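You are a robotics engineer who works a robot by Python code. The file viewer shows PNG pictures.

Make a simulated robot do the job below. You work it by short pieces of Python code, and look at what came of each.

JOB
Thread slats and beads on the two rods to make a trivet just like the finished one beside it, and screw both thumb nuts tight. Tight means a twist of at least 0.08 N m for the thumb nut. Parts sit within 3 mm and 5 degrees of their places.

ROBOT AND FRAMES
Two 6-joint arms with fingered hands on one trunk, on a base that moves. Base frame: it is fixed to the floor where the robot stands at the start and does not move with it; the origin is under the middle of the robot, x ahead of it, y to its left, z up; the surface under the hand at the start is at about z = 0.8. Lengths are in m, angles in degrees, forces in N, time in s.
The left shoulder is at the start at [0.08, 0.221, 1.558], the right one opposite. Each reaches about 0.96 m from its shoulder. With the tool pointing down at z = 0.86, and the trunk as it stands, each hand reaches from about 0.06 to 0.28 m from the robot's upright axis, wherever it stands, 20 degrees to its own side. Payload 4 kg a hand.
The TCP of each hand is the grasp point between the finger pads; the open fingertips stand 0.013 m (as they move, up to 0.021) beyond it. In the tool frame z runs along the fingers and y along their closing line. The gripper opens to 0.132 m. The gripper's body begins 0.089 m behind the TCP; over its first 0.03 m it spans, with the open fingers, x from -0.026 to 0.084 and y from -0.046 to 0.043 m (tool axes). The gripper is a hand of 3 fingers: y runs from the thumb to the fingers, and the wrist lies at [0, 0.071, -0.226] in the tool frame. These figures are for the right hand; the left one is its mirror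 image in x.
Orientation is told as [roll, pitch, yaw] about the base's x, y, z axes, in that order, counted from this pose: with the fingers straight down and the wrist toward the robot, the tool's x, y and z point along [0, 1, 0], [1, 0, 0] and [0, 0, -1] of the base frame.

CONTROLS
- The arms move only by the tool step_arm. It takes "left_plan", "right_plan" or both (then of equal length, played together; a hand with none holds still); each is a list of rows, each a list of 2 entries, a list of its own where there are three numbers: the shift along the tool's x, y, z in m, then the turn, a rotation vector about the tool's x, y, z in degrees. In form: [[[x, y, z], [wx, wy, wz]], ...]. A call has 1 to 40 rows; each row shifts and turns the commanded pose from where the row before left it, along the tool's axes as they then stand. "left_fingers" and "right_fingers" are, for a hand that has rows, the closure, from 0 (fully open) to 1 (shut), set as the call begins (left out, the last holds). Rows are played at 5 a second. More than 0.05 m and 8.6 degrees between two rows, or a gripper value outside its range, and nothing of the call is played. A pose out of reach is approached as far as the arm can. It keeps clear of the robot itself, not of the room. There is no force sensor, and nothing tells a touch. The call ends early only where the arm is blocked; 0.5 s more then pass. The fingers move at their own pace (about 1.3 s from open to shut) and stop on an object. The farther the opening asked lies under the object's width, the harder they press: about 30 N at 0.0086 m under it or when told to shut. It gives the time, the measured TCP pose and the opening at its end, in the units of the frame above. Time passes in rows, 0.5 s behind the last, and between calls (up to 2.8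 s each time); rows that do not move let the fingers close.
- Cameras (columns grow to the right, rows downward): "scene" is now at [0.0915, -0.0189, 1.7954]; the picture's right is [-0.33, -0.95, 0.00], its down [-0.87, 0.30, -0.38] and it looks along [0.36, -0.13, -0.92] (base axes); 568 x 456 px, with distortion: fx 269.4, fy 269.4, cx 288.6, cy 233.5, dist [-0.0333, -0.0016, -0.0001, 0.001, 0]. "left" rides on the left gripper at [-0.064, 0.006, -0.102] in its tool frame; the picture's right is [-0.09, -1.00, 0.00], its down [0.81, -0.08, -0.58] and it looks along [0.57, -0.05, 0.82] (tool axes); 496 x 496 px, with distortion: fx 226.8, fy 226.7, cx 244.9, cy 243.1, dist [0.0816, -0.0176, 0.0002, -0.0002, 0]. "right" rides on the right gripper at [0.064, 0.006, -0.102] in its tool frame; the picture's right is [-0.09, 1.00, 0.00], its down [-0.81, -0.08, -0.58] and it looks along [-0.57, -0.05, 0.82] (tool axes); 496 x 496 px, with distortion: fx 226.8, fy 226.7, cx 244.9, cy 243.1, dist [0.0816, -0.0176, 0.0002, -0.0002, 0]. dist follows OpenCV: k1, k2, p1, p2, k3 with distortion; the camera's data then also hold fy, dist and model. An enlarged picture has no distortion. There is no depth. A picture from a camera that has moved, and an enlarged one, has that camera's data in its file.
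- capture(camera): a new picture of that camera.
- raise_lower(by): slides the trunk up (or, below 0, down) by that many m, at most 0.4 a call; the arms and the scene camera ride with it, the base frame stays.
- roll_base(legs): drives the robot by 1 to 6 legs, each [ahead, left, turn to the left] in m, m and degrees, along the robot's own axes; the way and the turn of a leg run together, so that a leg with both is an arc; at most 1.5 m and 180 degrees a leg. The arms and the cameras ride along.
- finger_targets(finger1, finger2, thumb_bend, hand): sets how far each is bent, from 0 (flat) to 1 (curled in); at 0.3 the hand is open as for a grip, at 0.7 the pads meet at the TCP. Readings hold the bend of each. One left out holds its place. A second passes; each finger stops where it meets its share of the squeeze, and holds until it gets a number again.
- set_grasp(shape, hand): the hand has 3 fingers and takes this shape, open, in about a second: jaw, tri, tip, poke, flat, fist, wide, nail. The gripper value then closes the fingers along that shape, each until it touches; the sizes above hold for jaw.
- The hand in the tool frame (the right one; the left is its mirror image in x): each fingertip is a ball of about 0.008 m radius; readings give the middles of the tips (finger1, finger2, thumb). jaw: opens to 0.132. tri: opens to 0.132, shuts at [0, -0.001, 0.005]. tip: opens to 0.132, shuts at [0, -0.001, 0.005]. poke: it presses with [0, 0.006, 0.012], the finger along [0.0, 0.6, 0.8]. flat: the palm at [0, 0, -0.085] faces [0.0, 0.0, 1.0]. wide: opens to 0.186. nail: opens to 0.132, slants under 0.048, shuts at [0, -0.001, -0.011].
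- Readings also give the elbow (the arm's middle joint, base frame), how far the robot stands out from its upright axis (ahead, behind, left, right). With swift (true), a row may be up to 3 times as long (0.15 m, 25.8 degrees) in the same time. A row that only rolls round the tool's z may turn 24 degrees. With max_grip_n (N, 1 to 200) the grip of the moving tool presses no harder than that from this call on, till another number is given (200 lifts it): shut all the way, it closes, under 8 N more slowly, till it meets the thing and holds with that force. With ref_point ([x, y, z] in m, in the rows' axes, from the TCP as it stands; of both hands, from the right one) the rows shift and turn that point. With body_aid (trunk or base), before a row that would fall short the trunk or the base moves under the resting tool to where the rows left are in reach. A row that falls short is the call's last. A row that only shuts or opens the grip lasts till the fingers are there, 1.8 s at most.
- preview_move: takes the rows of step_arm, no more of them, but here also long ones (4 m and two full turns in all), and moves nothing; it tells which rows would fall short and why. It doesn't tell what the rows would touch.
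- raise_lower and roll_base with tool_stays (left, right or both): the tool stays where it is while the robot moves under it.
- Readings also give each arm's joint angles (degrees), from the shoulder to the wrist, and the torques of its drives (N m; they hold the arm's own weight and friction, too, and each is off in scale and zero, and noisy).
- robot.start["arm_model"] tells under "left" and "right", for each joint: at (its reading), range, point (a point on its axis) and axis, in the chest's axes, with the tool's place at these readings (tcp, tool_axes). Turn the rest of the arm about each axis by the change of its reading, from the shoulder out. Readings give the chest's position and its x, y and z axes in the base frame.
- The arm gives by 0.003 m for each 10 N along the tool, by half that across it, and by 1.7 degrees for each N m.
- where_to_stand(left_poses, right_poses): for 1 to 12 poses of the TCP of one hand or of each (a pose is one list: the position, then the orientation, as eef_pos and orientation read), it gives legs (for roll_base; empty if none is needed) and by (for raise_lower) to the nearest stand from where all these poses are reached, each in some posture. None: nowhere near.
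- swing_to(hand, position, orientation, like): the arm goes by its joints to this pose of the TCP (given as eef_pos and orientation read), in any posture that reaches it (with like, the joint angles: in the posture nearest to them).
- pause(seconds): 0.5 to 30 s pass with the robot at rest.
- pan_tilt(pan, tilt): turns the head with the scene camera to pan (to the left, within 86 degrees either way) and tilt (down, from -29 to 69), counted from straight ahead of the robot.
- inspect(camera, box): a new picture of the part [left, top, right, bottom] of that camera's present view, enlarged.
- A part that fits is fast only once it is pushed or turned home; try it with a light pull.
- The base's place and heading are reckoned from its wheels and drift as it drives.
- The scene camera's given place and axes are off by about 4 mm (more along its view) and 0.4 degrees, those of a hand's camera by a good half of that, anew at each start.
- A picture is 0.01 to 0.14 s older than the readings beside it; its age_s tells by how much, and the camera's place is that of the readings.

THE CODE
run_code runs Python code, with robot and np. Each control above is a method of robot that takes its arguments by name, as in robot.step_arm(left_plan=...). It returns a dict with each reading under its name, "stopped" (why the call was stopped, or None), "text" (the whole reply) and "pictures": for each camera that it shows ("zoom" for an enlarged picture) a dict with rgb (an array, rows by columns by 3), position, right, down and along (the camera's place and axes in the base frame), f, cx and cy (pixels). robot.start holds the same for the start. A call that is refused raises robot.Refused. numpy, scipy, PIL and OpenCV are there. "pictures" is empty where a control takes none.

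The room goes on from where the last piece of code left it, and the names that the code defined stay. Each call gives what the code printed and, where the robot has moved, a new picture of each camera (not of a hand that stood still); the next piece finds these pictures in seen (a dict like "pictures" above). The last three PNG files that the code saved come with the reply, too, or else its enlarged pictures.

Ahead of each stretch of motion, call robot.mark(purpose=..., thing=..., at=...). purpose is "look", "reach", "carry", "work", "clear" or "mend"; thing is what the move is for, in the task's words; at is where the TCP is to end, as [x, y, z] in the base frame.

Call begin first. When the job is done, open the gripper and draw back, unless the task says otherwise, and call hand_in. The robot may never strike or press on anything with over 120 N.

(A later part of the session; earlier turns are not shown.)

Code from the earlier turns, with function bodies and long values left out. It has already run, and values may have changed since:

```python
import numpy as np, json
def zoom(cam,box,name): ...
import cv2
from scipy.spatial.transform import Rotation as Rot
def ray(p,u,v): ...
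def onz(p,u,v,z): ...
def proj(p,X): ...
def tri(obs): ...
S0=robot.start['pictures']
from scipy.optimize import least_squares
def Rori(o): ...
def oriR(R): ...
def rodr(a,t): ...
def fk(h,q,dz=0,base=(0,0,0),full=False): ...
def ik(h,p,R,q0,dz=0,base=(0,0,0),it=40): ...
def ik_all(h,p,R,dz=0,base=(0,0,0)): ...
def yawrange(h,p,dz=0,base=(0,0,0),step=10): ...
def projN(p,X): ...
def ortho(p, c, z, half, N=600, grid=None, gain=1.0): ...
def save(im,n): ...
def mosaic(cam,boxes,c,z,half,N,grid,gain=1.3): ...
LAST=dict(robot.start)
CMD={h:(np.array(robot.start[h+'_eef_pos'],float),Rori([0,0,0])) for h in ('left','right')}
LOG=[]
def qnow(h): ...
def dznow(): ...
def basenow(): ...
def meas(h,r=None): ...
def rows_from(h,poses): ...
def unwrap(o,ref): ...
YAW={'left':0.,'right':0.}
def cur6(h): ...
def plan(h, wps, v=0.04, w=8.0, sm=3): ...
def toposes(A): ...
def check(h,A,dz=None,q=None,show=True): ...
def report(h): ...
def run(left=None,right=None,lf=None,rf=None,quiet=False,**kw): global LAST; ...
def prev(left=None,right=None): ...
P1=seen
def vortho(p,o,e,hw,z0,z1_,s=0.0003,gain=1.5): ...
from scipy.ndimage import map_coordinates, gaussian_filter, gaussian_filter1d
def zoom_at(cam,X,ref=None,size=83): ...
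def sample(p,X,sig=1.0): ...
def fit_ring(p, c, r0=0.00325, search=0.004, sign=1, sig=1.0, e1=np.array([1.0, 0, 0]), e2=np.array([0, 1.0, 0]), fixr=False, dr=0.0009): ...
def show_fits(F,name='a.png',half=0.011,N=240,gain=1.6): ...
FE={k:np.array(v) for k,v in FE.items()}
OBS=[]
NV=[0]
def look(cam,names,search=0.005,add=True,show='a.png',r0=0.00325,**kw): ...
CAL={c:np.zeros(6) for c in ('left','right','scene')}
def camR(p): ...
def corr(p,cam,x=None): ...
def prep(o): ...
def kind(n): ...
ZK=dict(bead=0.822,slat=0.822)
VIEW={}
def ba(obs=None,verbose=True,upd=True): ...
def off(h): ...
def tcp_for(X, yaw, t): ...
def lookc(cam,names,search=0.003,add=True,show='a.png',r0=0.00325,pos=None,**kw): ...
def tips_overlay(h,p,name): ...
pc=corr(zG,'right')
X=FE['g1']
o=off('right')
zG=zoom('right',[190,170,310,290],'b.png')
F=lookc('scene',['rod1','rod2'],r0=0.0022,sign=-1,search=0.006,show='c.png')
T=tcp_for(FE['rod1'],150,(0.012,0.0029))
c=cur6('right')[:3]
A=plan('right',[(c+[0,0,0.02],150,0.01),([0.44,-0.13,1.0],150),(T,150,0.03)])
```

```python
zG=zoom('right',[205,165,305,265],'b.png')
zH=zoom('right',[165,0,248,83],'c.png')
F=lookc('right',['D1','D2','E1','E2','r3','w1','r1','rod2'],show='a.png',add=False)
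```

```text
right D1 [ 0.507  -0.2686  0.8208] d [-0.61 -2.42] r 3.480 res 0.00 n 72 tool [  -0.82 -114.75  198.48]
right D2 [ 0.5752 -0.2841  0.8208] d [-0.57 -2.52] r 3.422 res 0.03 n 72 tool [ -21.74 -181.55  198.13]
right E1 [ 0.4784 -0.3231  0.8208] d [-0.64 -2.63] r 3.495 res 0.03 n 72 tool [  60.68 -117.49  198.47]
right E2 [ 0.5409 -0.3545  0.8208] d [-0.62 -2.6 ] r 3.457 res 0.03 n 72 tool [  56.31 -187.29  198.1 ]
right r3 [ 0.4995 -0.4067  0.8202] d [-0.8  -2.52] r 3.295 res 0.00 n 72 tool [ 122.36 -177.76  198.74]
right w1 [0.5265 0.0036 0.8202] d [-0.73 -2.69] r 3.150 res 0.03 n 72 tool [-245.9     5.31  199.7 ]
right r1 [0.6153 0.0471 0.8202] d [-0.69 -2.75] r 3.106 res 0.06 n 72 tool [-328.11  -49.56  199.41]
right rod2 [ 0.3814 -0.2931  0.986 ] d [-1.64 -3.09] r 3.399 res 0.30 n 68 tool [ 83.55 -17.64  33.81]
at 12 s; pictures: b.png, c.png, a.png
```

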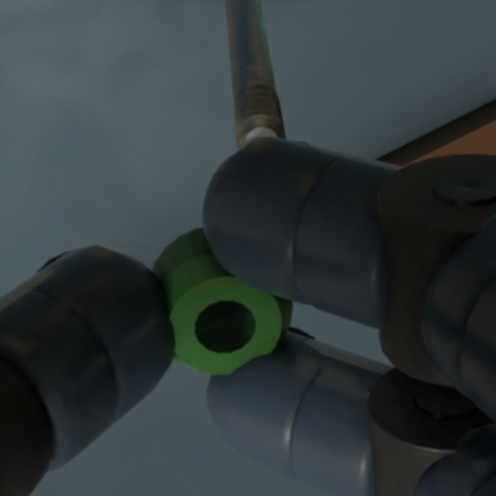

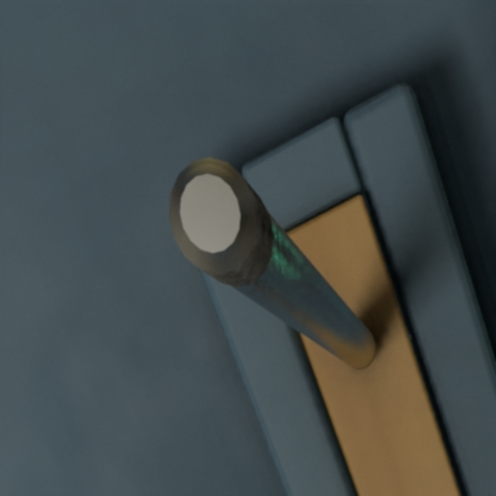

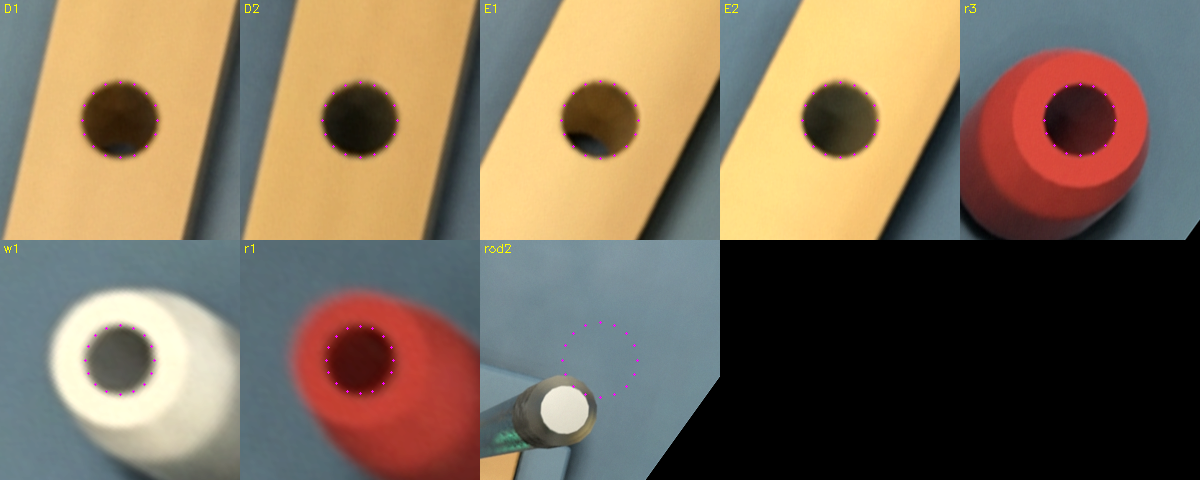

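```python
def edge_pts(f,sign=1,sig=1.0,dr=0.0006,n=120):
    p=f['p'];th=np.linspace(0,2*np.pi,n,endpoint=False);U=np.cos(th)[:,None]*f['e1']+np.sin(th)[:,None]*f['e2']
    rr=f['r']+np.arange(-dr,dr+1e-9,0.00001)
    I=sample(p,f['c']+rr[None,:,None]*U[:,None,:],sig).sum(-1)
    g=sign*gaussian_filter1d(I,8,axis=1,order=1,mode='nearest');k=g.argmax(1);s=g.max(1)
    ok=(k>3)&(k<len(rr)-4)&(s>0.3*np.median(s))
    return (f['c']+rr[k][:,None]*U)[ok]
def circle3d(f,r,sign=1,tilt=True):
    X=edge_pts(f,sign);o=f['p']['position'];D=X-o;n0=np.cross(f['e1'],f['e2'])
    c0=o+(f['c']-o)*r/f['r']
    def res(x):
        n=n0+(x[3]*f['e1']+x[4]*f['e2'] if tilt else 0);n=n/np.linalg.norm(n);c=c0+x[:3]
        Y=o+D*(((c-o)@n)/(D@n))[:,None]
        return np.r_[(np.linalg.norm(Y-c,axis=1)-r)/0.00003,x[3:]/0.2]
    s=least_squares(res,np.zeros(5),loss='cauchy',x_scale=[1e-3]*3+[.02]*2)
    n=n0+(s.x[3]*f['e1']+s.x[4]*f['e2'] if tilt else 0)
    return c0+s.x[:3],n/np.linalg.norm(n)
RB=0.00328
def held_bead(h,t0=(0,0.002,0.002),show='b.png'):
    P,R=meas(h);X=P+R@np.array(t0);ref=corr(robot.capture(camera=h)['pictures'][h],h);out=[]
    for k in range(3):
        p=corr(zoom_at(h,X,ref,size=83+3*k),h)
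        f=fit_ring(p,X,search=0.005 if k==0 else 0,sig=1.5);X=f['c']
        c,n=circle3d(f,RB);c2,_=circle3d(f,RB,tilt=False)
        out.append(np.r_[R.T@(c-P),np.degrees(n[:2]),R.T@(c2-P)])
    out=np.array(out);m=out.mean(0)
    print('bead in tool mm',(m[:3]*1000).round(2),'tilt(world x,y)',m[3:5].round(1),'| level fit',(m[5:]*1000).round(2),'sd',(out.std(0)[[2,7]]*1000).round(2),'res %.2f'%f['res'])
    if show:show_fits([f],show,N=400,gain=2)
    return m
m=held_bead('right')
FE['rod2']=np.array([0.3768,-0.2932,0.986])
F=lookc('right',['D1','D2','E1','E2','r3','w1','r1','A1','A2'],show=None,search=0.004)
v=NV[0]
F=lookc('right',['rod2'],r0=0.0021,sign=-1,search=0.003,dr=0.0005)
for f in F:f['view']=v
print(OBS[-1]['name'])
```

```text
bead in tool mm [ 2.83  2.68 -0.12] tilt(world x,y) [-4.1  1.9] | level fit [ 3.15  2.7  -0.65] sd [0.12 0.06] res 0.06
right D1 [ 0.507  -0.2686  0.8208] d [-0.61 -2.43] r 3.478 res 0.00 n 72 tool [  -0.82 -114.75  198.48]
right D2 [ 0.5752 -0.2841  0.8208] d [-0.57 -2.51] r 3.421 res 0.03 n 72 tool [ -21.74 -181.55  198.13]
right E1 [ 0.4784 -0.3231  0.8208] d [-0.64 -2.63] r 3.496 res 0.03 n 72 tool [  60.68 -117.49  198.47]
right E2 [ 0.5409 -0.3544  0.8208] d [-0.62 -2.59] r 3.457 res 0.03 n 72 tool [  56.3  -187.29  198.1 ]
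right r3 [ 0.4995 -0.4067  0.8202] d [-0.8  -2.52] r 3.294 res 0.00 n 72 tool [ 122.36 -177.76  198.74]
right w1 [0.5265 0.0036 0.8202] d [-0.73 -2.7 ] r 3.147 res 0.03 n 72 tool [-245.9     5.31  199.7 ]
right r1 [0.6153 0.0471 0.8202] d [-0.71 -2.76] r 3.112 res 0.06 n 72 tool [-328.09  -49.55  199.41]
right A1 [0.6731 0.0665 0.8208] d [-0.6  -2.65] r 3.317 res 0.07 n 72 tool [-374.03  -89.75  198.61]
right A2 [0.6873 0.1349 0.8208] d [-0.54 -2.8 ] r 3.234 res 0.08 n 72 tool [-440.25  -67.67  198.73]
right rod2 [ 0.3768 -0.2899  0.986 ] d [-0.02  3.34] r 2.196 res 0.01 n 72 tool [ 83.06 -12.05  33.84]
rod2
at 12 s; pictures: b.png, a.png
```

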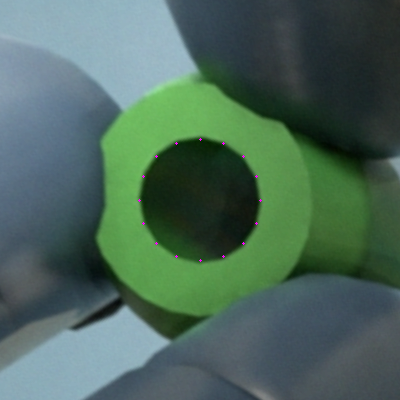

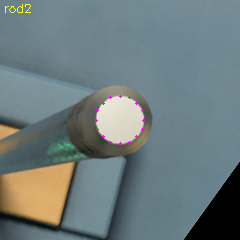

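```python
import inspect as _i
src=None
def ring_edges(p,c,n,r,dr=0.0005,N=144,sig=1.3,color=True):
    e1=np.cross([0,1.,0],n);e1/=np.linalg.norm(e1);e2=np.cross(n,e1)
    th=np.linspace(0,2*np.pi,N,endpoint=False);U=np.cos(th)[:,None]*e1+np.sin(th)[:,None]*e2
    rr=r+np.arange(-dr,dr+1e-9,0.00001)
    I=sample(p,c+rr[None,:,None]*U[:,None,:],sig)
    g=np.linalg.norm(gaussian_filter1d(I,7,axis=1,order=1,mode='nearest'),axis=2);k=g.argmax(1);s=g.max(1)
    ok=(k>5)&(k<len(rr)-6)&(s>0.08)
    return (c+rr[k][:,None]*U)[ok]
RB=0.0033;RO=0.0061
def bead_pose(p,c,n=np.array([0,0,1.]),rb=None,ro=None,free=False,iters=3):
    rb=rb or RB;ro=ro or RO;o=p['position'];c=np.array(c,float);n=np.array(n,float)
    for it in range(iters):
        E=[ring_edges(p,c,n,rb),ring_edges(p,c,n,ro,dr=0.0004 if it else 0.0006)]
        def res(x):
            m=n+np.array([x[3],x[4],0]);m/=np.linalg.norm(m);cc=c+x[:3];out=[]
            for X,r in zip(E,(rb,ro+(x[5] if free else 0))):
                D=X-o;Y=o+D*(((cc-o)@m)/(D@m))[:,None];out.append((np.linalg.norm(Y-cc,axis=1)-r)/0.00003)
            return np.r_[out[0],out[1],x[3:5]/0.2,x[5]*100]
        s=least_squares(res,np.zeros(6),loss='cauchy',x_scale=[1e-3]*3+[.02]*2+[1e-4])
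        c=c+s.x[:3];n=n+np.array([s.x[3],s.x[4],0]);n/=np.linalg.norm(n)
        if free: ro+=s.x[5]
    return c,n,ro,float(np.mean(np.abs(s.fun)<2))
# calibrate on free-lying beads
for o in OBS:
    if kind(o['name'])=='bead' and o['cam']!='scene' and not o.get('lowres') and np.linalg.norm(o['c']-o['p']['position'])<0.26:
        p=corr(o['p'].get('raw',o['p']),o['cam']);d=camR(p)@o['dc'];c0=p['position']+d*o['dist0']*RB/o['r']
        c,n,ro,q=bead_pose(p,c0,free=True);print(o['name'],o['cam'],c,np.degrees(n[:2]).round(1),'ro %.3f'%(ro*1000),round(q,2))
def draw_bead(p,c,n,name):
    k=2;im=cv2.resize(np.clip(p['rgb']*1.8,0,255).astype('u1'),None,fx=k,fy=k,interpolation=cv2.INTER_CUBIC)
    e1=np.cross([0,1.,0],n);e1/=np.linalg.norm(e1);e2=np.cross(n,e1)
    for r,d,col in ((RB,0,(255,0,255)),(RO,0,(255,0,255)),(0.0076,0.0031,(255,255,0)),(0.0076,0.0095,(0,255,255))):
        for t in np.linspace(0,6.283,40):
            u=(proj(p,c-d*n+r*(e1*np.cos(t)+e2*np.sin(t)))+.5)*k;cv2.circle(im,(int(u[0]),int(u[1])),1,col,-1)
    u=((proj(p,c)+.5)*k).astype(int);H=220
    im=im[max(0,u[1]-H-40):u[1]+H-40,max(0,u[0]-H):u[0]+H];save(cv2.resize(im,None,fx=1.5,fy=1.5),name)
def held_bead(h,t0=(0,0.002,0.001),show='b.png'):
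    P,R=meas(h);X=P+R@np.array(t0);ref=corr(robot.capture(camera=h)['pictures'][h],h);out=[]
    for k in range(3):
        p=corr(zoom_at(h,X,ref,size=83+2*k),h)
        f=fit_ring(p,X,search=0.005 if k==0 else 0,sig=1.5);X=f['c']
        c,n=circle3d(f,RB);c,n,ro,q=bead_pose(p,c,n)
        out.append(np.r_[R.T@(c-P),R.T@n])
    out=np.array(out);m=out.mean(0)
    print('bead top in tool mm',(m[:3]*1000).round(2),'lean(tool x,y) deg',np.degrees(m[3:5]).round(1),'sd z %.2f'%(out[:,2].std()*1000),'q %.2f'%q)
    if show:draw_bead(p,c,n,show)
    return m[:3],m[3:]/np.linalg.norm(m[3:])
bt,bn=held_bead('right')
```

```text
g1 right [ 0.4648 -0.0706  0.8202] [-0.2  0.4] ro 6.194 1.0
g3 right [ 0.6128 -0.1364  0.8189] [0.2 0.1] ro 6.233 0.94
w1 right [0.5293 0.008  0.818 ] [-0.1  0.4] ro 6.311 0.94
w3 left [0.5916 0.1623 0.8205] [-0.2  1.1] ro 6.163 1.0
w4 left [0.4834 0.1919 0.8213] [0.5 0.1] ro 6.140 0.92
r2 left [0.5471 0.1549 0.8212] [-0.   0.4] ro 6.145 1.0
g1 right [ 0.4636 -0.0705  0.8203] [0. 0.] ro 6.143 0.91
bead top in tool mm [ 2.81  2.68 -0.11] lean(tool x,y) deg [0.4 4.6] sd z 0.03 q 0.78
at 12 s; pictures: b.png
```

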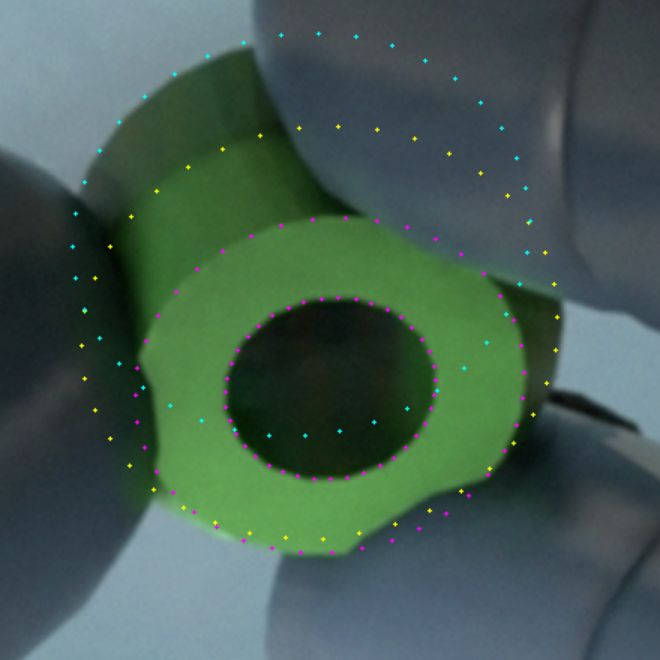

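```python
RO=0.00614
VS=[.0012]*3+[.0015]*3
def ba(obs=None,verbose=True,upd=True):
    obs=obs or OBS
    for o in obs:prep(o)
    names=sorted({o['name'] for o in obs});views=sorted({o['view'] for o in obs});cams=['left','right','scene']
    kinds=sorted({kind(n) for n in names})
    ni={n:i for i,n in enumerate(names)};vi={v:i for i,v in enumerate(views)}
    N,V,K=len(names),len(views),len(kinds)
    x0=np.r_[np.concatenate([CAL[c] for c in cams]),np.concatenate([VIEW.get(v,np.zeros(6)) for v in views]),np.concatenate([FE[n][:2] for n in names]),[ZK.get(k,np.mean([FE[n][2] for n in names if kind(n)==k])) for k in kinds],0.0022,0.07]
    ic=np.array([cams.index(o['cam']) for o in obs]);iv=np.array([vi[o['view']] for o in obs]);inn=np.array([ni[o['name']] for o in obs]);ik_=np.array([kinds.index(kind(n)) for n in names])
    P0=np.array([o['P0'] for o in obs]);RR=np.array([o['R0'] for o in obs]);dc=np.array([o['dc'] for o in obs])
    sig=np.array([0.00015 if o['cam']=='scene' else (0.00025 if o.get('lowres') else max(0.00005,0.0004*o['dist0'])) for o in obs])
    isb=np.array([kind(o['name'])=='bead' and o['cam']!='scene' and not o.get('lowres') and o['dist0']<0.19 for o in obs]);ang=np.array([o['r']/o['dist0'] for o in obs])
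    isr=np.array([kind(o['name'])=='rod' and o['cam']!='scene' and not o.get('part') for o in obs])
    pairs=[(ni[a+'1'],ni[a+'2']) for a in list('ABCDEF')+['rod'] if a+'1' in ni and a+'2' in ni]
    vcam={o['view']:o['cam'] for o in obs};WS=np.array([[.0003]*3+[.0005]*3 if vcam[v]=='scene' else VS for v in views])
    def un(x): return x[:18].reshape(3,6),x[18:18+6*V].reshape(V,6),np.c_[x[18+6*V:18+6*V+2*N].reshape(N,2),x[-2-K:-2][ik_]]
    sc=np.array([[.0014]*3+[.0025]*3]*2+[[.003,.003,.005]+[.005]*3])
    def res(x):
        C,W,X=un(x)
        Pc=P0+np.einsum('nij,nj->ni',RR,C[ic,:3])+W[iv,:3]
        Rc=Rot.from_rotvec(W[iv,3:]).as_matrix()@RR@Rot.from_rotvec(C[ic,3:]).as_matrix()
        d=np.einsum('nij,nj->ni',Rc,dc);D=X[inn]-Pc;L=np.linalg.norm(D,axis=1)
        e=np.cross(d,D)/sig[:,None]
        return np.r_[e.ravel(),((ang*L-RB)/0.00002)[isb],((ang*L-x[-2])/0.00002)[isr],(x[-2]-0.0022)/0.0002,(C/sc).ravel(),(W/WS).ravel(),[(np.linalg.norm(X[a]-X[b])-x[-1])/0.0001 for a,b in pairs]]
    f=least_squares(res,x0,loss='soft_l1',f_scale=2,x_scale=1e-3)
    C,W,X=un(f.x);sd=np.sqrt(np.diag(np.linalg.pinv(f.jac.T@f.jac)))
    if upd:
        for i,c in enumerate(cams):CAL[c]=C[i].copy()
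        for n in names:FE[n]=X[ni[n]].copy()
        for v in views:VIEW[v]=W[vi[v]].copy()
        for k,z in zip(kinds,f.x[-2-K:-2]):ZK[k]=z
    if verbose:
        print('cost',round(f.cost,1),'n',len(obs))
        for i,c in enumerate(cams):print(c,(C[i,:3]*1000).round(2),np.degrees(C[i,3:]).round(2),'sd',(sd[6*i:6*i+3]*1000).round(2),np.degrees(sd[6*i+3:6*i+6]).round(2))
        print(dict(zip(kinds,f.x[-2-K:-2].round(4))),sd[-2-K:-2],'rodr',f.x[-2],'pitch',f.x[-1])
        e=np.linalg.norm(f.fun[:3*len(obs)].reshape(-1,3),axis=1)
        print('big',[(o['name'],o['view'],round(a,1)) for o,a in zip(obs,e) if a>3])
        for v in views[-8:]:print(' view',v,vcam[v],(VIEW[v][:3]*1000).round(2),np.degrees(VIEW[v][3:]).round(2))
    return f
for o in OBS:
    if o['cam']=='scene':o['view']=3
f=ba();print(FE['rod1'],FE['rod2'],np.degrees(np.arctan2(*(FE['rod2']-FE['rod1'])[1::-1])))
pc=corr(zG,'right');X=FE['rod1']-VIEW[v][:3]
im=ortho(pc,X,X[2],0.008,480,None,2);cv2.circle(im,(240,240),int(0.0022/0.016*480),(255,0,255),1);save(im,'a.png')
bt,bn=held_bead('right',show=None)
```

```text
cost 9.4 n 53
left [0.38 0.1  0.34] [ 0.   -0.02  0.02] sd [1.1  1.13 1.16] [0.14 0.12 0.11]
right [ 0.59 -1.24 -1.09] [-0.07  0.06  0.2 ] sd [0.73 0.93 1.06] [0.07 0.09 0.1 ]
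scene [ 1.51 -0.26 -0.19] [-0.12  0.17 -0.34] sd [1.44 2.02 2.61] [0.11 0.07 0.11]
{'bead': np.float64(0.8197), 'rod': np.float64(0.9976), 'slat': np.float64(0.8204)} [0.0014 0.0019 0.0014] rodr 0.002008588384112864 pitch 0.07001779859656639
big []
 view 1 right [-0.73 -0.65 -0.51] [ 0.02  0.02 -0.03]
 view 2 left [-0.29  0.17 -0.16] [-0.   -0.   -0.01]
 view 3 scene [-0.   -0.01  0.  ] [-0.  0.  0.]
 view 5 right [0.58 0.55 0.29] [ 0.   -0.01 -0.01]
 view 6 right [ 0.06 -1.04  0.28] [ 0.   -0.   -0.02]
 view 11 right [0.42 1.25 0.06] [0.03 0.   0.01]
[ 0.3948 -0.2183  0.9976] [ 0.3771 -0.286   0.9976] -104.66892654804967
bead top in tool mm [1.8  2.54 0.59] lean(tool x,y) deg [0.5 4.7] sd z 0.03 q 0.80
at 12 s; pictures: a.png
```

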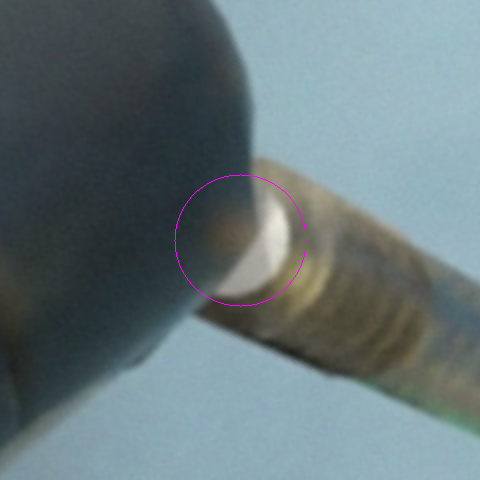

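```python
RT=0.00201
def locate(h,names,show=None,add=False,search=0.003,verbose=True,W0=None):
    ref=corr(robot.capture(camera=h)['pictures'][h],h);F=[];NV[0]+=1;sh=np.zeros(3) if W0 is None else W0[:3]
    for n in names:
        X=FE[n]-sh;u,v=proj(ref,X)
        if not(8<u<488 and 8<v<488):
            if verbose:print(n,'out of view')
            continue
        p=corr(zoom_at(h,X,ref),h)
        f=fit_ring(p,X,r0=RT,sign=-1,search=search,dr=0.0005) if kind(n)=='rod' else fit_ring(p,X,r0=0.0033 if kind(n)=='bead' else 0.0035,search=search)
        f.update(name=n,cam=h,view=NV[0]);prep(f)
        rexp=RT if kind(n)=='rod' else (0.00325 if kind(n)=='bead' else 0.0035)
        f['ok']=f['res']<0.1 and f['n']>50 and abs(f['r']/rexp-1)<0.1;F.append(f)
    if show:show_fits(F,show)
    G=[f for f in F if f['ok']];P,R=meas(h);o=ref['position'];Rc=camR(ref)
    def res(W):
        Q=Rot.from_rotvec(W[3:]).as_matrix();oc=P+W[:3]+Q@(o-P);out=[W/np.array([.002]*3+[.002]*3)]
        for f in G:
            D=FE[f['name']]-oc;out.append(np.cross(Q@Rc@f['dc'],D)/max(0.00005,0.0005*f['dist0']))
            if kind(f['name'])=='rod':out.append([(f['r']/f['dist0']*np.linalg.norm(D)-RT)/0.00002])
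        return np.concatenate(out)
    s=least_squares(res,np.zeros(6),loss='soft_l1',f_scale=2,x_scale=1e-3);W=s.x
    if verbose:print('view offset mm',(W[:3]*1000).round(2),np.degrees(W[3:]).round(2),'cost %.1f'%s.cost,'used',[f['name'] for f in G],'bad',[f['name'] for f in F if not f['ok']])
    if add:OBS.extend(G)
    return P+W[:3],Rot.from_rotvec(W[3:]).as_matrix()@R,W
def upright(R,n):
    a=R@n;ax=np.cross(a,[0,0,1.]);s=np.linalg.norm(ax)
    return Rot.from_rotvec(ax/max(s,1e-9)*np.arcsin(s)).as_matrix()@R
def cmd_for(h,Pt,Rt,Pd,Rd):
    # command that turns the true pose (Pt,Rt) into (Pd,Rd)
    cp,cR=CMD[h];return cp+(Pd-Pt),unwrap(oriR(Rd@Rt.T@cR),YAW[h])
HB=0.0125
Pt,Rt,W=locate('right',['rod2','D1','D2','E1','E2','r3','w1','r1'])
bb=bt-HB*bn
Rd=upright(Rt,bn);Pd=FE['rod1']+[0,0,0.002]-Rd@bb
p,o=cmd_for('right',Pt,Rt,Pd,Rd);print(Pt,Pd,p,o)
A=plan('right',[(p+[0,0,0.006],o,0.01),(p,o,0.004)],sm=2)
r=run(right=A)
Pt,Rt,W=locate('right',['rod2','D1','D2','E1','E2','r3','w1','r1','A1','A2'],W0=W,show='a.png',add=True)
bt,bn=held_bead('right',t0=bt)
print('bottom minus rod mm',((Pt+Rt@(bt-HB*bn)-FE['rod1'])*1000).round(2),'lean',np.degrees((Rt@bn)[:2]).round(1))
```

```text
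view offset mm [0.39 1.32 0.13] [0.03 0.01 0.01] cost 0.5 used ['rod2', 'D1', 'D2', 'E1', 'E2', 'r3', 'w1', 'r1'] bad []
[ 0.4087 -0.2108  1.02  ] [ 0.398  -0.218   1.0124] [ 0.3988 -0.2203  1.0124] [  0.4871  -4.3684 149.9814]
right t 13.2 pos [ 0.397  -0.2197  1.0146] ori [0.5, -4.6, 150.0] err mm [-1.8  0.6  2.2] deg [0.1  0.21 0.02] w 0.0051 bend [0.69, 0.7, 0.68] dz 0.000
view offset mm [-0.31  0.67 -0.64] [ 0.03 -0.07  0.04] cost 0.9 used ['rod2', 'D1', 'D2', 'E1', 'E2', 'r3', 'w1', 'r1', 'A1', 'A2'] bad []
bead top in tool mm [0.86 2.31 1.1 ] lean(tool x,y) deg [-0.6  4. ] sd z 0.05 q 0.75
bottom minus rod mm [-0.85 -0.44  3.01] lean [1.  0.6]
at 13 s; pictures: scene, right, a.png, b.png
```

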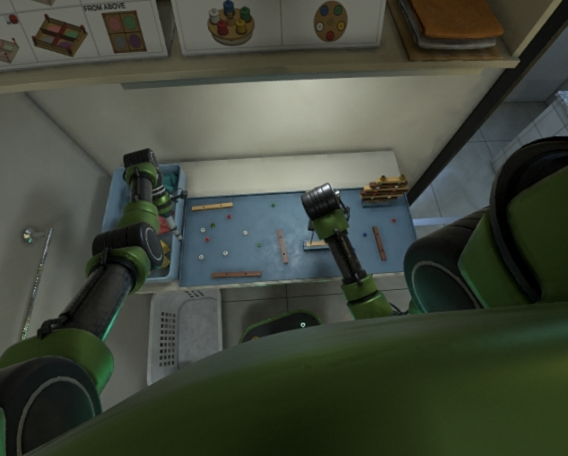

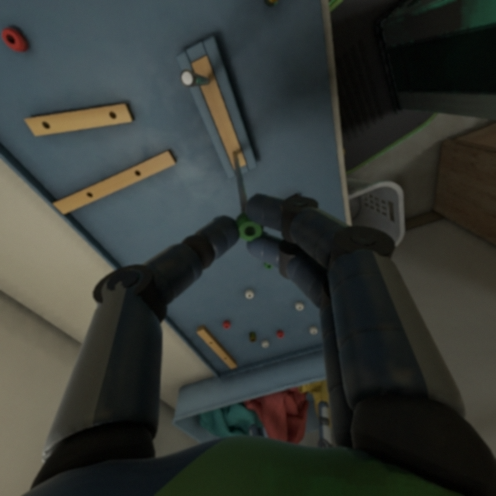

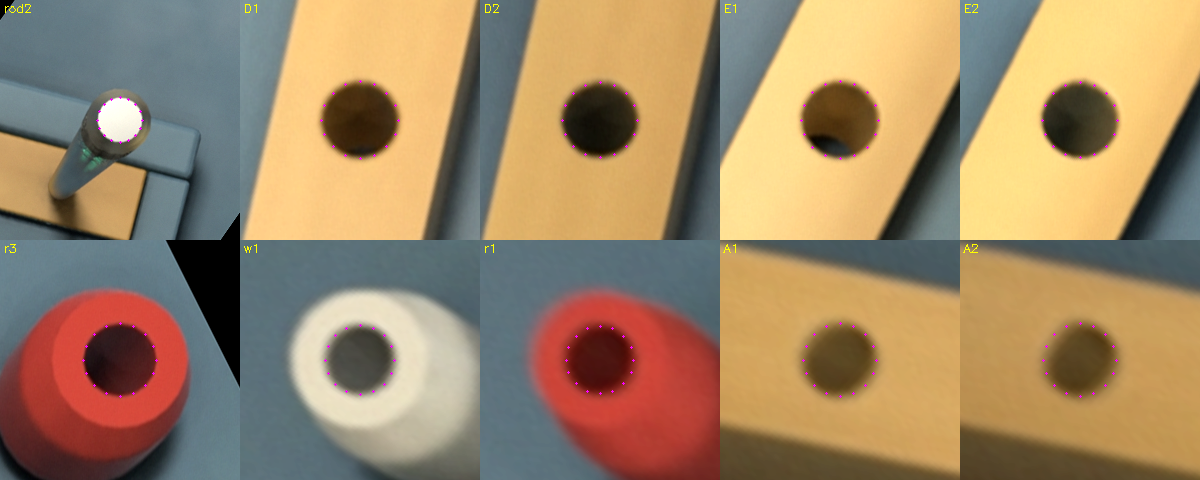

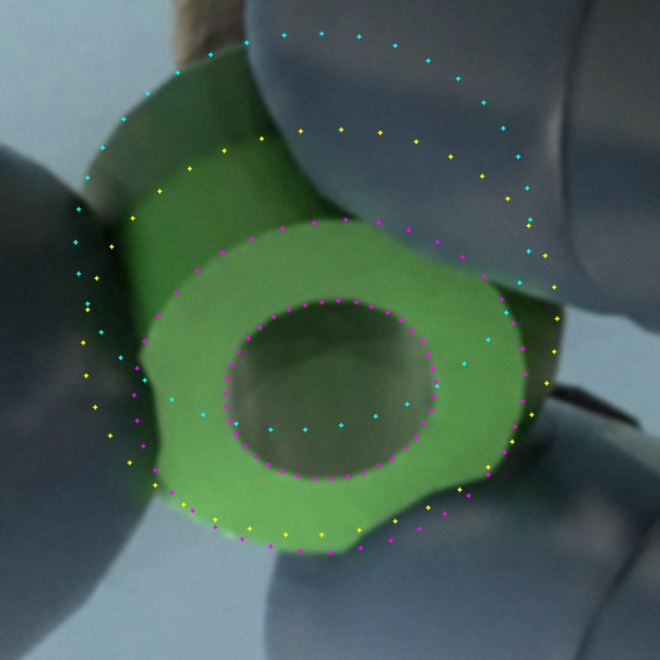

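```python
r=robot.capture(camera='right');print(r['text'],r.keys())
def mount_of(h,p,rd):
    P,R=meas(h,rd);return R.T@(p['position']-P),R.T@camR(p)
for p,rd in ((S0['right'],robot.start),(P1['right'],LOG[0]['r']),(r['pictures']['right'],LAST),(seen['right'],LAST)):
    t,M=mount_of('right',p,rd);print(t*1000,Rot.from_matrix(M).as_rotvec(degrees=True),p['position'])
MOUNT={h:mount_of(h,S0[h],robot.start) for h in ('left','right')}
print(MOUNT)
```

```text
taken dict_keys(['stopped', 'text', 'taken', 'pictures'])
[  64.5    5.8 -101.3] [-26.5513 -29.1493  92.073 ] [ 0.606  -0.1573  1.0438]
[  62.786     5.309  -101.9736] [-26.4836 -29.1804  91.9581] [ 0.4247 -0.1165  0.9925]
[  64.2595    4.7944 -101.9889] [-26.5002 -29.1192  92.0695] [ 0.3683 -0.2763  1.1172]
[  64.2595    4.7944 -101.9889] [-26.5002 -29.1192  92.0695] [ 0.3683 -0.2763  1.1172]
{'left': (array([-0.0644,  0.0065, -0.1021]), array([[-0.0919,  0.8131,  0.5748],
       [-0.9958, -0.075 , -0.0532],
       [-0.0001, -0.5773,  0.8166]])), 'right': (array([ 0.0645,  0.0058, -0.1013]), array([[-0.0937, -0.8141, -0.5731],
       [ 0.9956, -0.0768, -0.0538],
       [-0.0002, -0.5757,  0.8177]]))}
at 13 s; pictures: none, as the robot has not moved
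```

```python
Mr=Rot.from_rotvec([-26.51,-29.15,92.03],degrees=True).as_matrix()
Sx=np.diag([-1.,1,1]);Ml=Sx@Mr@np.diag([-1.,1,1])
print(Ml,MOUNT['left'][1])
MOUNT={'right':(np.array([0.064,0.0057,-0.1018]),Mr),'left':(np.array([-0.064,0.0057,-0.1018]),Ml)}
def camtool(h,p):
    p=p.get('raw',p);t,M=MOUNT[h];R=camR(p)@M.T;return p['position']-R@t,R
def getref(h): return corr(robot.capture(camera=h)['pictures'][h],h)
def locate(h,names,show=None,add=False,search=0.003,verbose=True):
    ref=getref(h);F=[];NV[0]+=1
    for n in names:
        X=FE[n];u,v=proj(ref,X)
        if not(10<u<486 and 10<v<486): continue
        p=corr(zoom_at(h,X,ref),h)
        f=fit_ring(p,X,r0=RT,sign=-1,search=search,dr=0.0005) if kind(n)=='rod' else fit_ring(p,X,r0=0.0033 if kind(n)=='bead' else 0.0035,search=search)
        f.update(name=n,cam=h,view=NV[0]);prep(f)
        rexp=RT if kind(n)=='rod' else (0.00325 if kind(n)=='bead' else 0.0035)
        f['ok']=f['res']<0.1 and f['n']>50 and abs(f['r']/rexp-1)<0.1;F.append(f)
    if show and F:show_fits(F,show)
    G=[f for f in F if f['ok']];P,R=camtool(h,ref);o=ref['position'];Rc=camR(ref)
    def res(W):
        Q=Rot.from_rotvec(W[3:]).as_matrix();oc=P+W[:3]+Q@(o-P);out=[W/np.array([.0012]*3+[.002]*3)]
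        for f in G:
            D=FE[f['name']]-oc;out.append(np.cross(Q@Rc@f['dc'],D)/max(0.00005,0.0005*f['dist0']))
            if kind(f['name'])=='rod':out.append([(f['r']/f['dist0']*np.linalg.norm(D)-RT)/0.00002])
        return np.concatenate(out)
    s=least_squares(res,np.zeros(6),loss='soft_l1',f_scale=2,x_scale=1e-3);W=s.x
    Pt,Rt=P+W[:3],Rot.from_rotvec(W[3:]).as_matrix()@R
    if verbose:print('true-cmd mm',((Pt-CMD[h][0])*1000).round(2),'deg',Rot.from_matrix(Rt@CMD[h][1].T).as_rotvec(degrees=True).round(2),'W',(W[:3]*1000).round(1),'cost %.1f'%s.cost,'used',[f['name'] for f in G],'bad',[f['name'] for f in F if not f['ok']])
    if add:OBS.extend(G)
    return Pt,Rt
def held_bead(h,t0=(0,0.002,0.001),show='b.png'):
    ref=getref(h);P,R=camtool(h,ref);X=P+R@np.array(t0);out=[]
    for k in range(3):
        p=corr(zoom_at(h,X,ref,size=83+2*k),h)
        f=fit_ring(p,X,search=0.005 if k==0 else 0,sig=1.5);X=f['c']
        c,n=circle3d(f,RB);c,n,ro,q=bead_pose(p,c,n)
        out.append(np.r_[R.T@(c-P),R.T@n])
    out=np.array(out);m=out.mean(0)
    print('bead top in tool mm',(m[:3]*1000).round(2),'lean(tool x,y) deg',np.degrees(m[3:5]).round(1),'sd z %.2f'%(out[:,2].std()*1000),'q %.2f'%q)
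    if show:draw_bead(p,c,n,show)
    return m[:3],m[3:]/np.linalg.norm(m[3:])
ba();print(FE['rod1'],FE['rod2'])
Pt,Rt=locate('right',['rod2','D1','D2','E1','E2','r3','w1','r1','A1','A2'])
bt,bn=held_bead('right',t0=bt,show=None)
print('bottom minus rod mm',((Pt+Rt@(bt-HB*bn)-FE['rod1'])*1000).round(2),'lean',np.degrees((Rt@bn)[:2]).round(1))
```

```text
[[-0.0931  0.8144  0.5728]
 [-0.9957 -0.0759 -0.054 ]
 [-0.0005 -0.5754  0.8179]] [[-0.0919  0.8131  0.5748]
 [-0.9958 -0.075  -0.0532]
 [-0.0001 -0.5773  0.8166]]
cost 10.3 n 63
left [0.38 0.09 0.38] [-0.   -0.02  0.02] sd [1.1  1.13 1.16] [0.14 0.12 0.11]
right [ 0.67 -1.28 -1.01] [-0.07  0.07  0.18] sd [0.71 0.92 1.04] [0.06 0.08 0.1 ]
scene [ 1.47 -0.75 -0.61] [-0.14  0.18 -0.36] sd [1.38 1.87 2.48] [0.1  0.07 0.1 ]
{'bead': np.float64(0.8196), 'rod': np.float64(0.9978), 'slat': np.float64(0.8203)} [0.0014 0.0017 0.0014] rodr 0.0020090839139001136 pitch 0.07004443536970854
big []
 view 1 right [-0.69 -0.8  -0.45] [ 0.01  0.03 -0.04]
 view 2 left [-0.29  0.19 -0.19] [ 0.    0.   -0.01]
 view 3 scene [ 0.   -0.02  0.  ] [-0.  0.  0.]
 view 5 right [0.6  0.53 0.39] [-0.   -0.01 -0.01]
 view 6 right [ 0.08 -1.19  0.31] [-0.   -0.   -0.02]
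 view 11 right [0.54 1.06 0.29] [0.02 0.03 0.01]
 view 14 right [-0.25  0.41 -0.44] [ 0.02 -0.04  0.03]
[ 0.3948 -0.2184  0.9978] [ 0.3771 -0.2862  0.9978]
true-cmd mm [-1.36  0.34  1.93] deg [0.11 0.21 0.02] W [-0.2  0.5 -0.4] cost 0.4 used ['rod2', 'D1', 'D2', 'E1', 'E2', 'r3', 'w1', 'r1', 'A1', 'A2'] bad []
bead top in tool mm [0.53 3.29 1.33] lean(tool x,y) deg [-0.6  4. ] sd z 0.08 q 0.75
bottom minus rod mm [-0.83 -0.49  2.96] lean [1.  0.7]
at 13 s; pictures: 163_zoom.png, 164_zoom.png, 165_zoom.png
```

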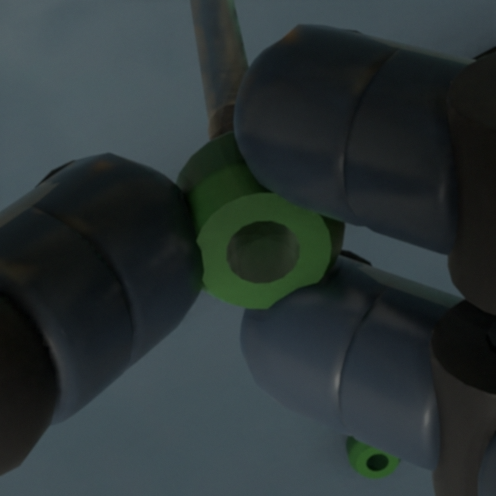

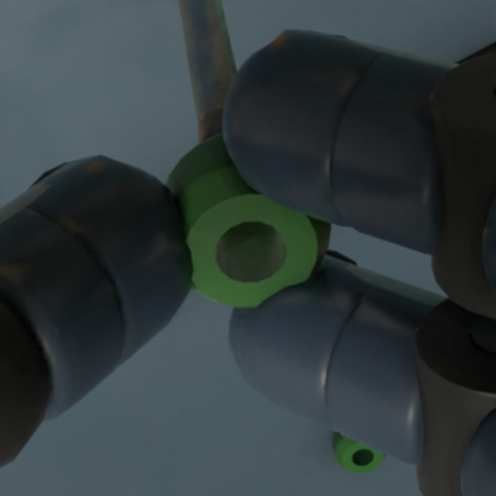

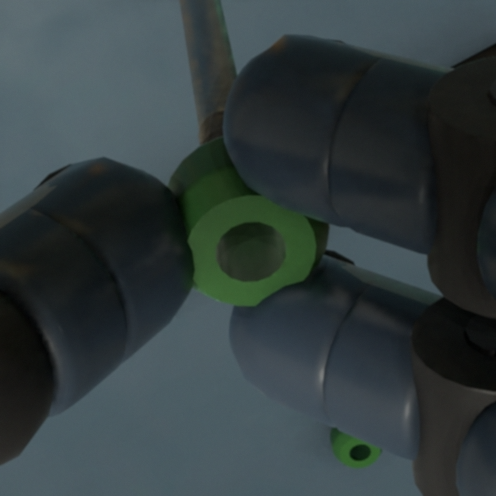

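```python
robot.mark(purpose='carry',thing='green bead',at=[0.398,-0.218,0.95])
c=cur6('right');e=Pt+Rt@(bt-HB*bn)-FE['rod1']
A=plan('right',[(c[:3]+[-e[0],-e[1],-0.001],None,0.002),(c[:3]+[-e[0],-e[1],-0.012],None,0.004)],sm=2)
r=run(right=A);print(LAST['right_joint torques'])
Pt,Rt=locate('right',['rod2','D1','D2','E1','E2','r3','w1','r1'],show='a.png')
bt2,bn2=held_bead('right',t0=bt)
print('bottom minus rod mm',((Pt+Rt@(bt2-HB*bn2)-FE['rod1'])*1000).round(2),'lean',np.degrees((Rt@bn2)[:2]).round(1))
```

```text
right t 14.6 pos [ 0.3974 -0.219   1.0023] ori [0.5, -4.6, 150.0] err mm [-2.2  0.8  1.9] deg [0.1  0.21 0.02] w 0.0051 bend [0.69, 0.7, 0.68] dz 0.000
[-0.39, 3.89, -0.33, 8.13, -0.19, 0.32, 0.03]
true-cmd mm [-1.7   0.59  1.37] deg [0.12 0.07 0.01] W [ 0.3 -0.5 -1. ] cost 1.7 used ['rod2', 'D1', 'D2', 'E1', 'E2', 'w1', 'r1'] bad []
bead top in tool mm [-1.76  3.18  4.52] lean(tool x,y) deg [-5.3  4.3] sd z 2.22 q 0.37
bottom minus rod mm [  0.25   1.34 -12.76] lean [3.  4.9]
at 15 s; pictures: scene, right, a.png, b.png
```

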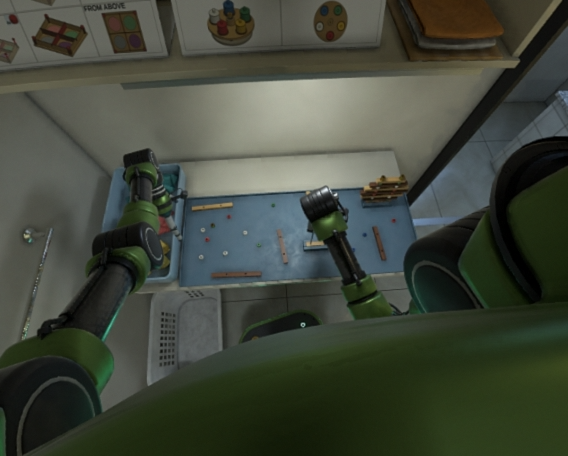

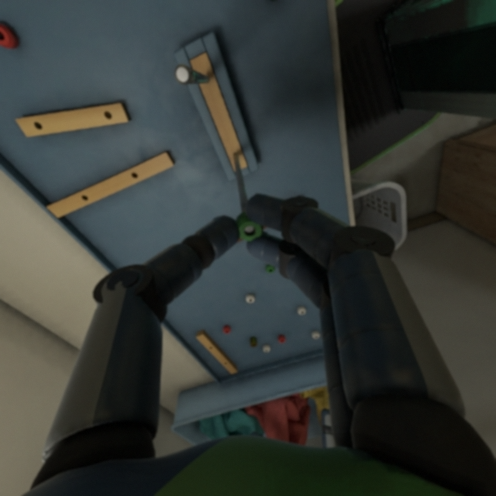

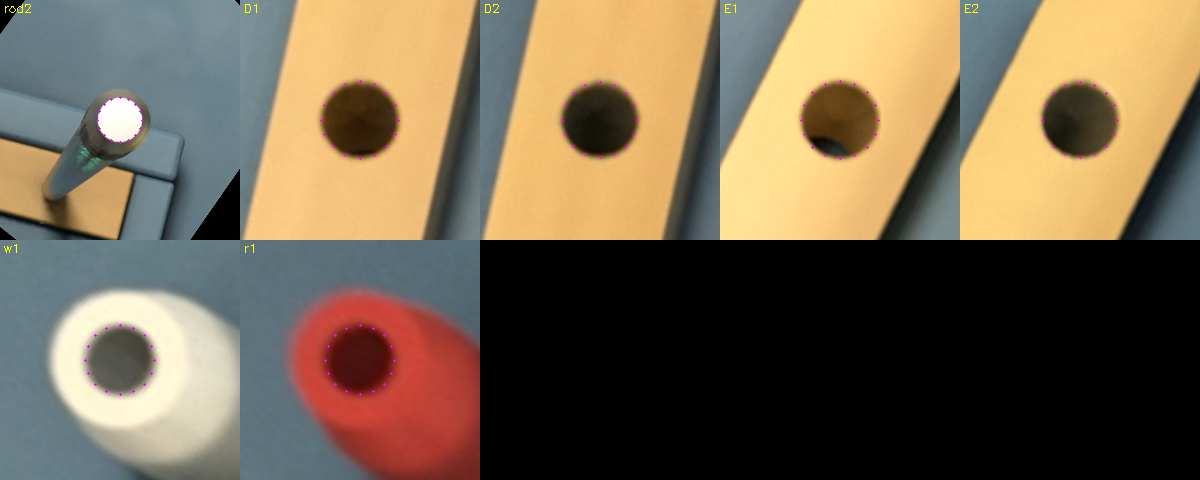

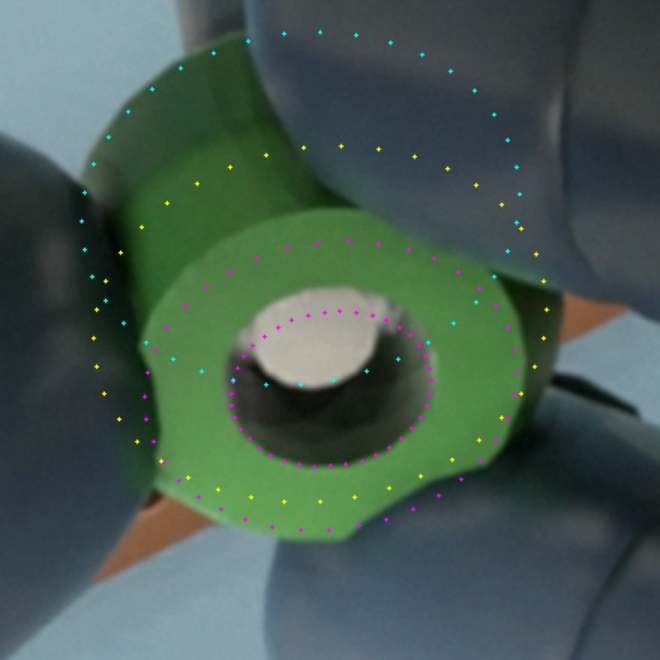

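```python
FE['g2']=np.array([0.4585,-0.0315,0.8196]);FE['w2']=np.array([0.468,0.100,0.8196])
Pt,Rt=locate('right',['rod2','D1','D2','E1','E2','w1','r1','g2','w2','w4','r2'],show='a.png',add=True,search=0.004)
ba(verbose=False);print(FE['g2'],FE['w2'])
c=cur6('right')
A=plan('right',[(c[:3]+[0,0,-0.055],None,0.016)],sm=2)
r=run(right=A);print(LAST['right_joint torques'])
robot.mark(purpose='clear',thing='green bead',at=[0.398,-0.219,1.02])
r=run(right=np.array([cur6('right')]),rf=0.83)
z1=zoom('right',[190,110,330,250],'b.png')
```

```text
true-cmd mm [-1.76  0.61  1.53] deg [0.1  0.1  0.03] W [ 0.2 -0.5 -0.8] cost 20.1 used ['rod2', 'D1', 'D2', 'E1', 'E2', 'w1', 'r1', 'g2', 'w2', 'w4', 'r2'] bad []
[ 0.46   -0.0315  0.8197] [0.4689 0.1004 0.8197]
right t 16.0 pos [ 0.3972 -0.219   0.9464] ori [0.5, -4.6, 150.0] err mm [-2.4  0.8  1. ] deg [0.1  0.21 0.02] w 0.0051 bend [0.69, 0.7, 0.68] dz 0.000
[0.01, 4.73, -0.24, 8.33, -0.24, 0.32, 0.04]
right t 17.1 pos [ 0.3971 -0.2189  0.9462] ori [0.5, -4.6, 150.0] err mm [-2.5  0.9  0.8] deg [0.1  0.21 0.02] w 0.0235 bend [0.63, 0.64, 0.63] dz 0.000
at 17 s; pictures: scene, right, a.png, b.png
```

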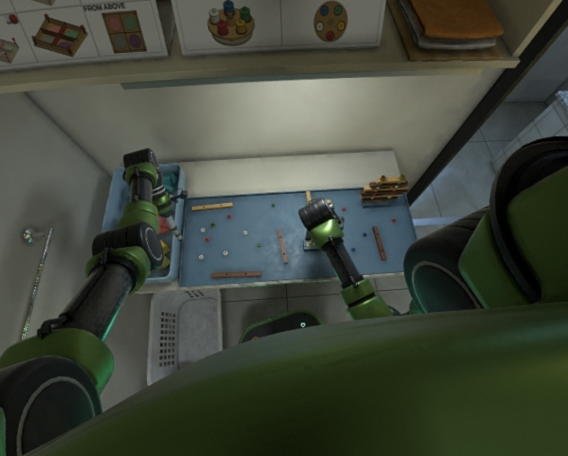

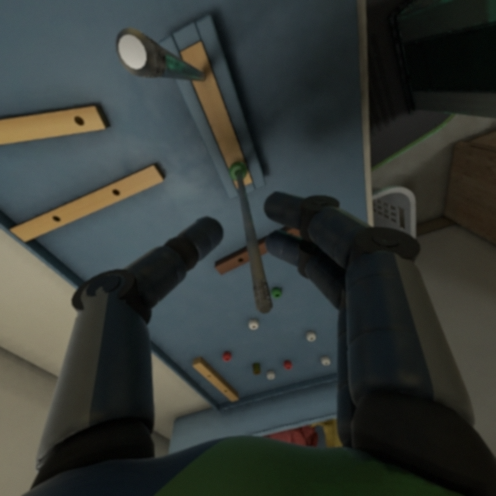

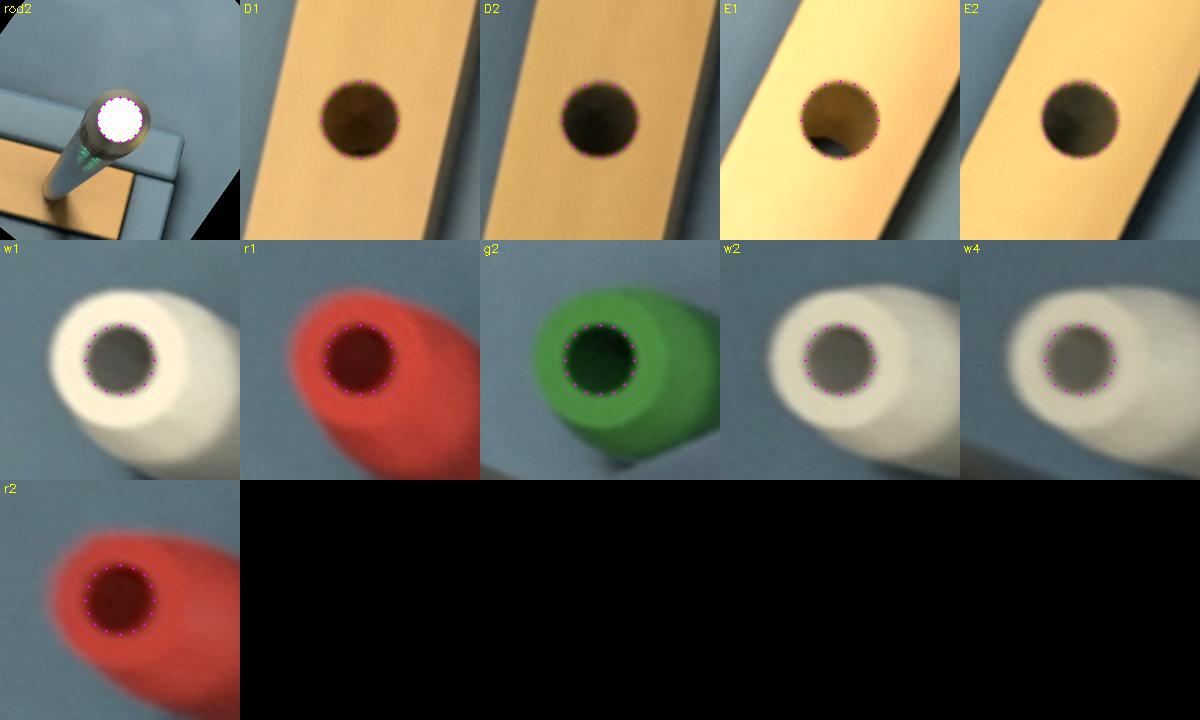

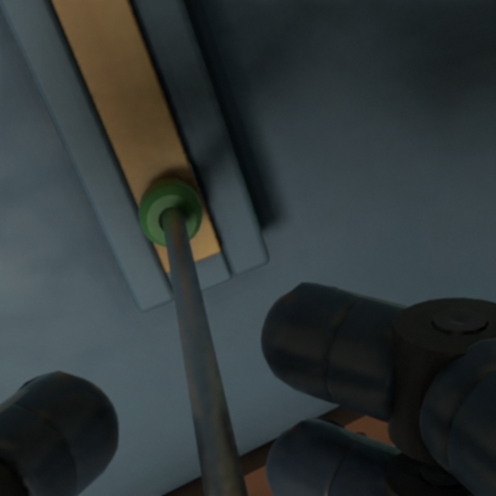

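```python
OFFD=np.array([-0.0015,0.0005,0.0018])  # true minus command after a descent (right arm)
T=tcp_for(FE['g2'],150,(0.0,0.0025));T[2]=0.8228
robot.mark(purpose='reach',thing='green bead',at=T.tolist())
c=cur6('right')
A=plan('right',[([c[0],c[1],1.025],None),(T-OFFD+[-0.02,-0.06,0.16],150),(T-OFFD+[0,0,0.04],150),(T-OFFD+[0,0,0.008],150,0.02),(T-OFFD,150,0.008)])
check('right',A);print(A[:8,:3])
r=run(right=A);print(LAST['right_joint torques'])
def free_bead(h,n):
    ref=getref(h);P,R=camtool(h,ref);p=corr(zoom_at(h,FE[n],ref),h)
    f=fit_ring(p,FE[n],search=0.005,sig=1.5);c,nn=circle3d(f,RB,tilt=False);c,nn,ro,q=bead_pose(p,c)
    t=R.T@(c-P);print(n,'in tool mm',(t*1000).round(2),'q %.2f'%q);draw_bead(p,c,nn,'b.png');return t
t=free_bead('right','g2')
```

```text
right n 14 maxerr 0.0000 qmin [ -35.  -16.   65.  -42.  -79. -143.] qmax [ -6.   6. 121. -22. -60. -97.] end [-35.   6.  65. -42. -60. -97.]
[[ 0.3996 -0.2198  0.9554]
 [ 0.3996 -0.2198  0.9838]
 [ 0.4023 -0.212   1.0107]
 [ 0.4107 -0.1879  1.0138]
 [ 0.4227 -0.1536  1.002 ]
 [ 0.4345 -0.1195  0.9895]
 [ 0.4441 -0.0917  0.9692]
 [ 0.4507 -0.0721  0.9387]]
right t 20.3 pos [ 0.4617 -0.0305  0.823 ] ori [-0.2, -0.1, 150.0] err mm [-1.9  2.7  2. ] deg [ 0.22 -0.01 -0.  ] w 0.0238 bend [0.63, 0.63, 0.63] dz 0.001
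[0.14, 9.49, 0.43, 7.15, -0.57, -0.1, 0.07]
g2 in tool mm [2.59 1.53 2.18] q 0.97
at 20 s; pictures: scene, right, b.png
```

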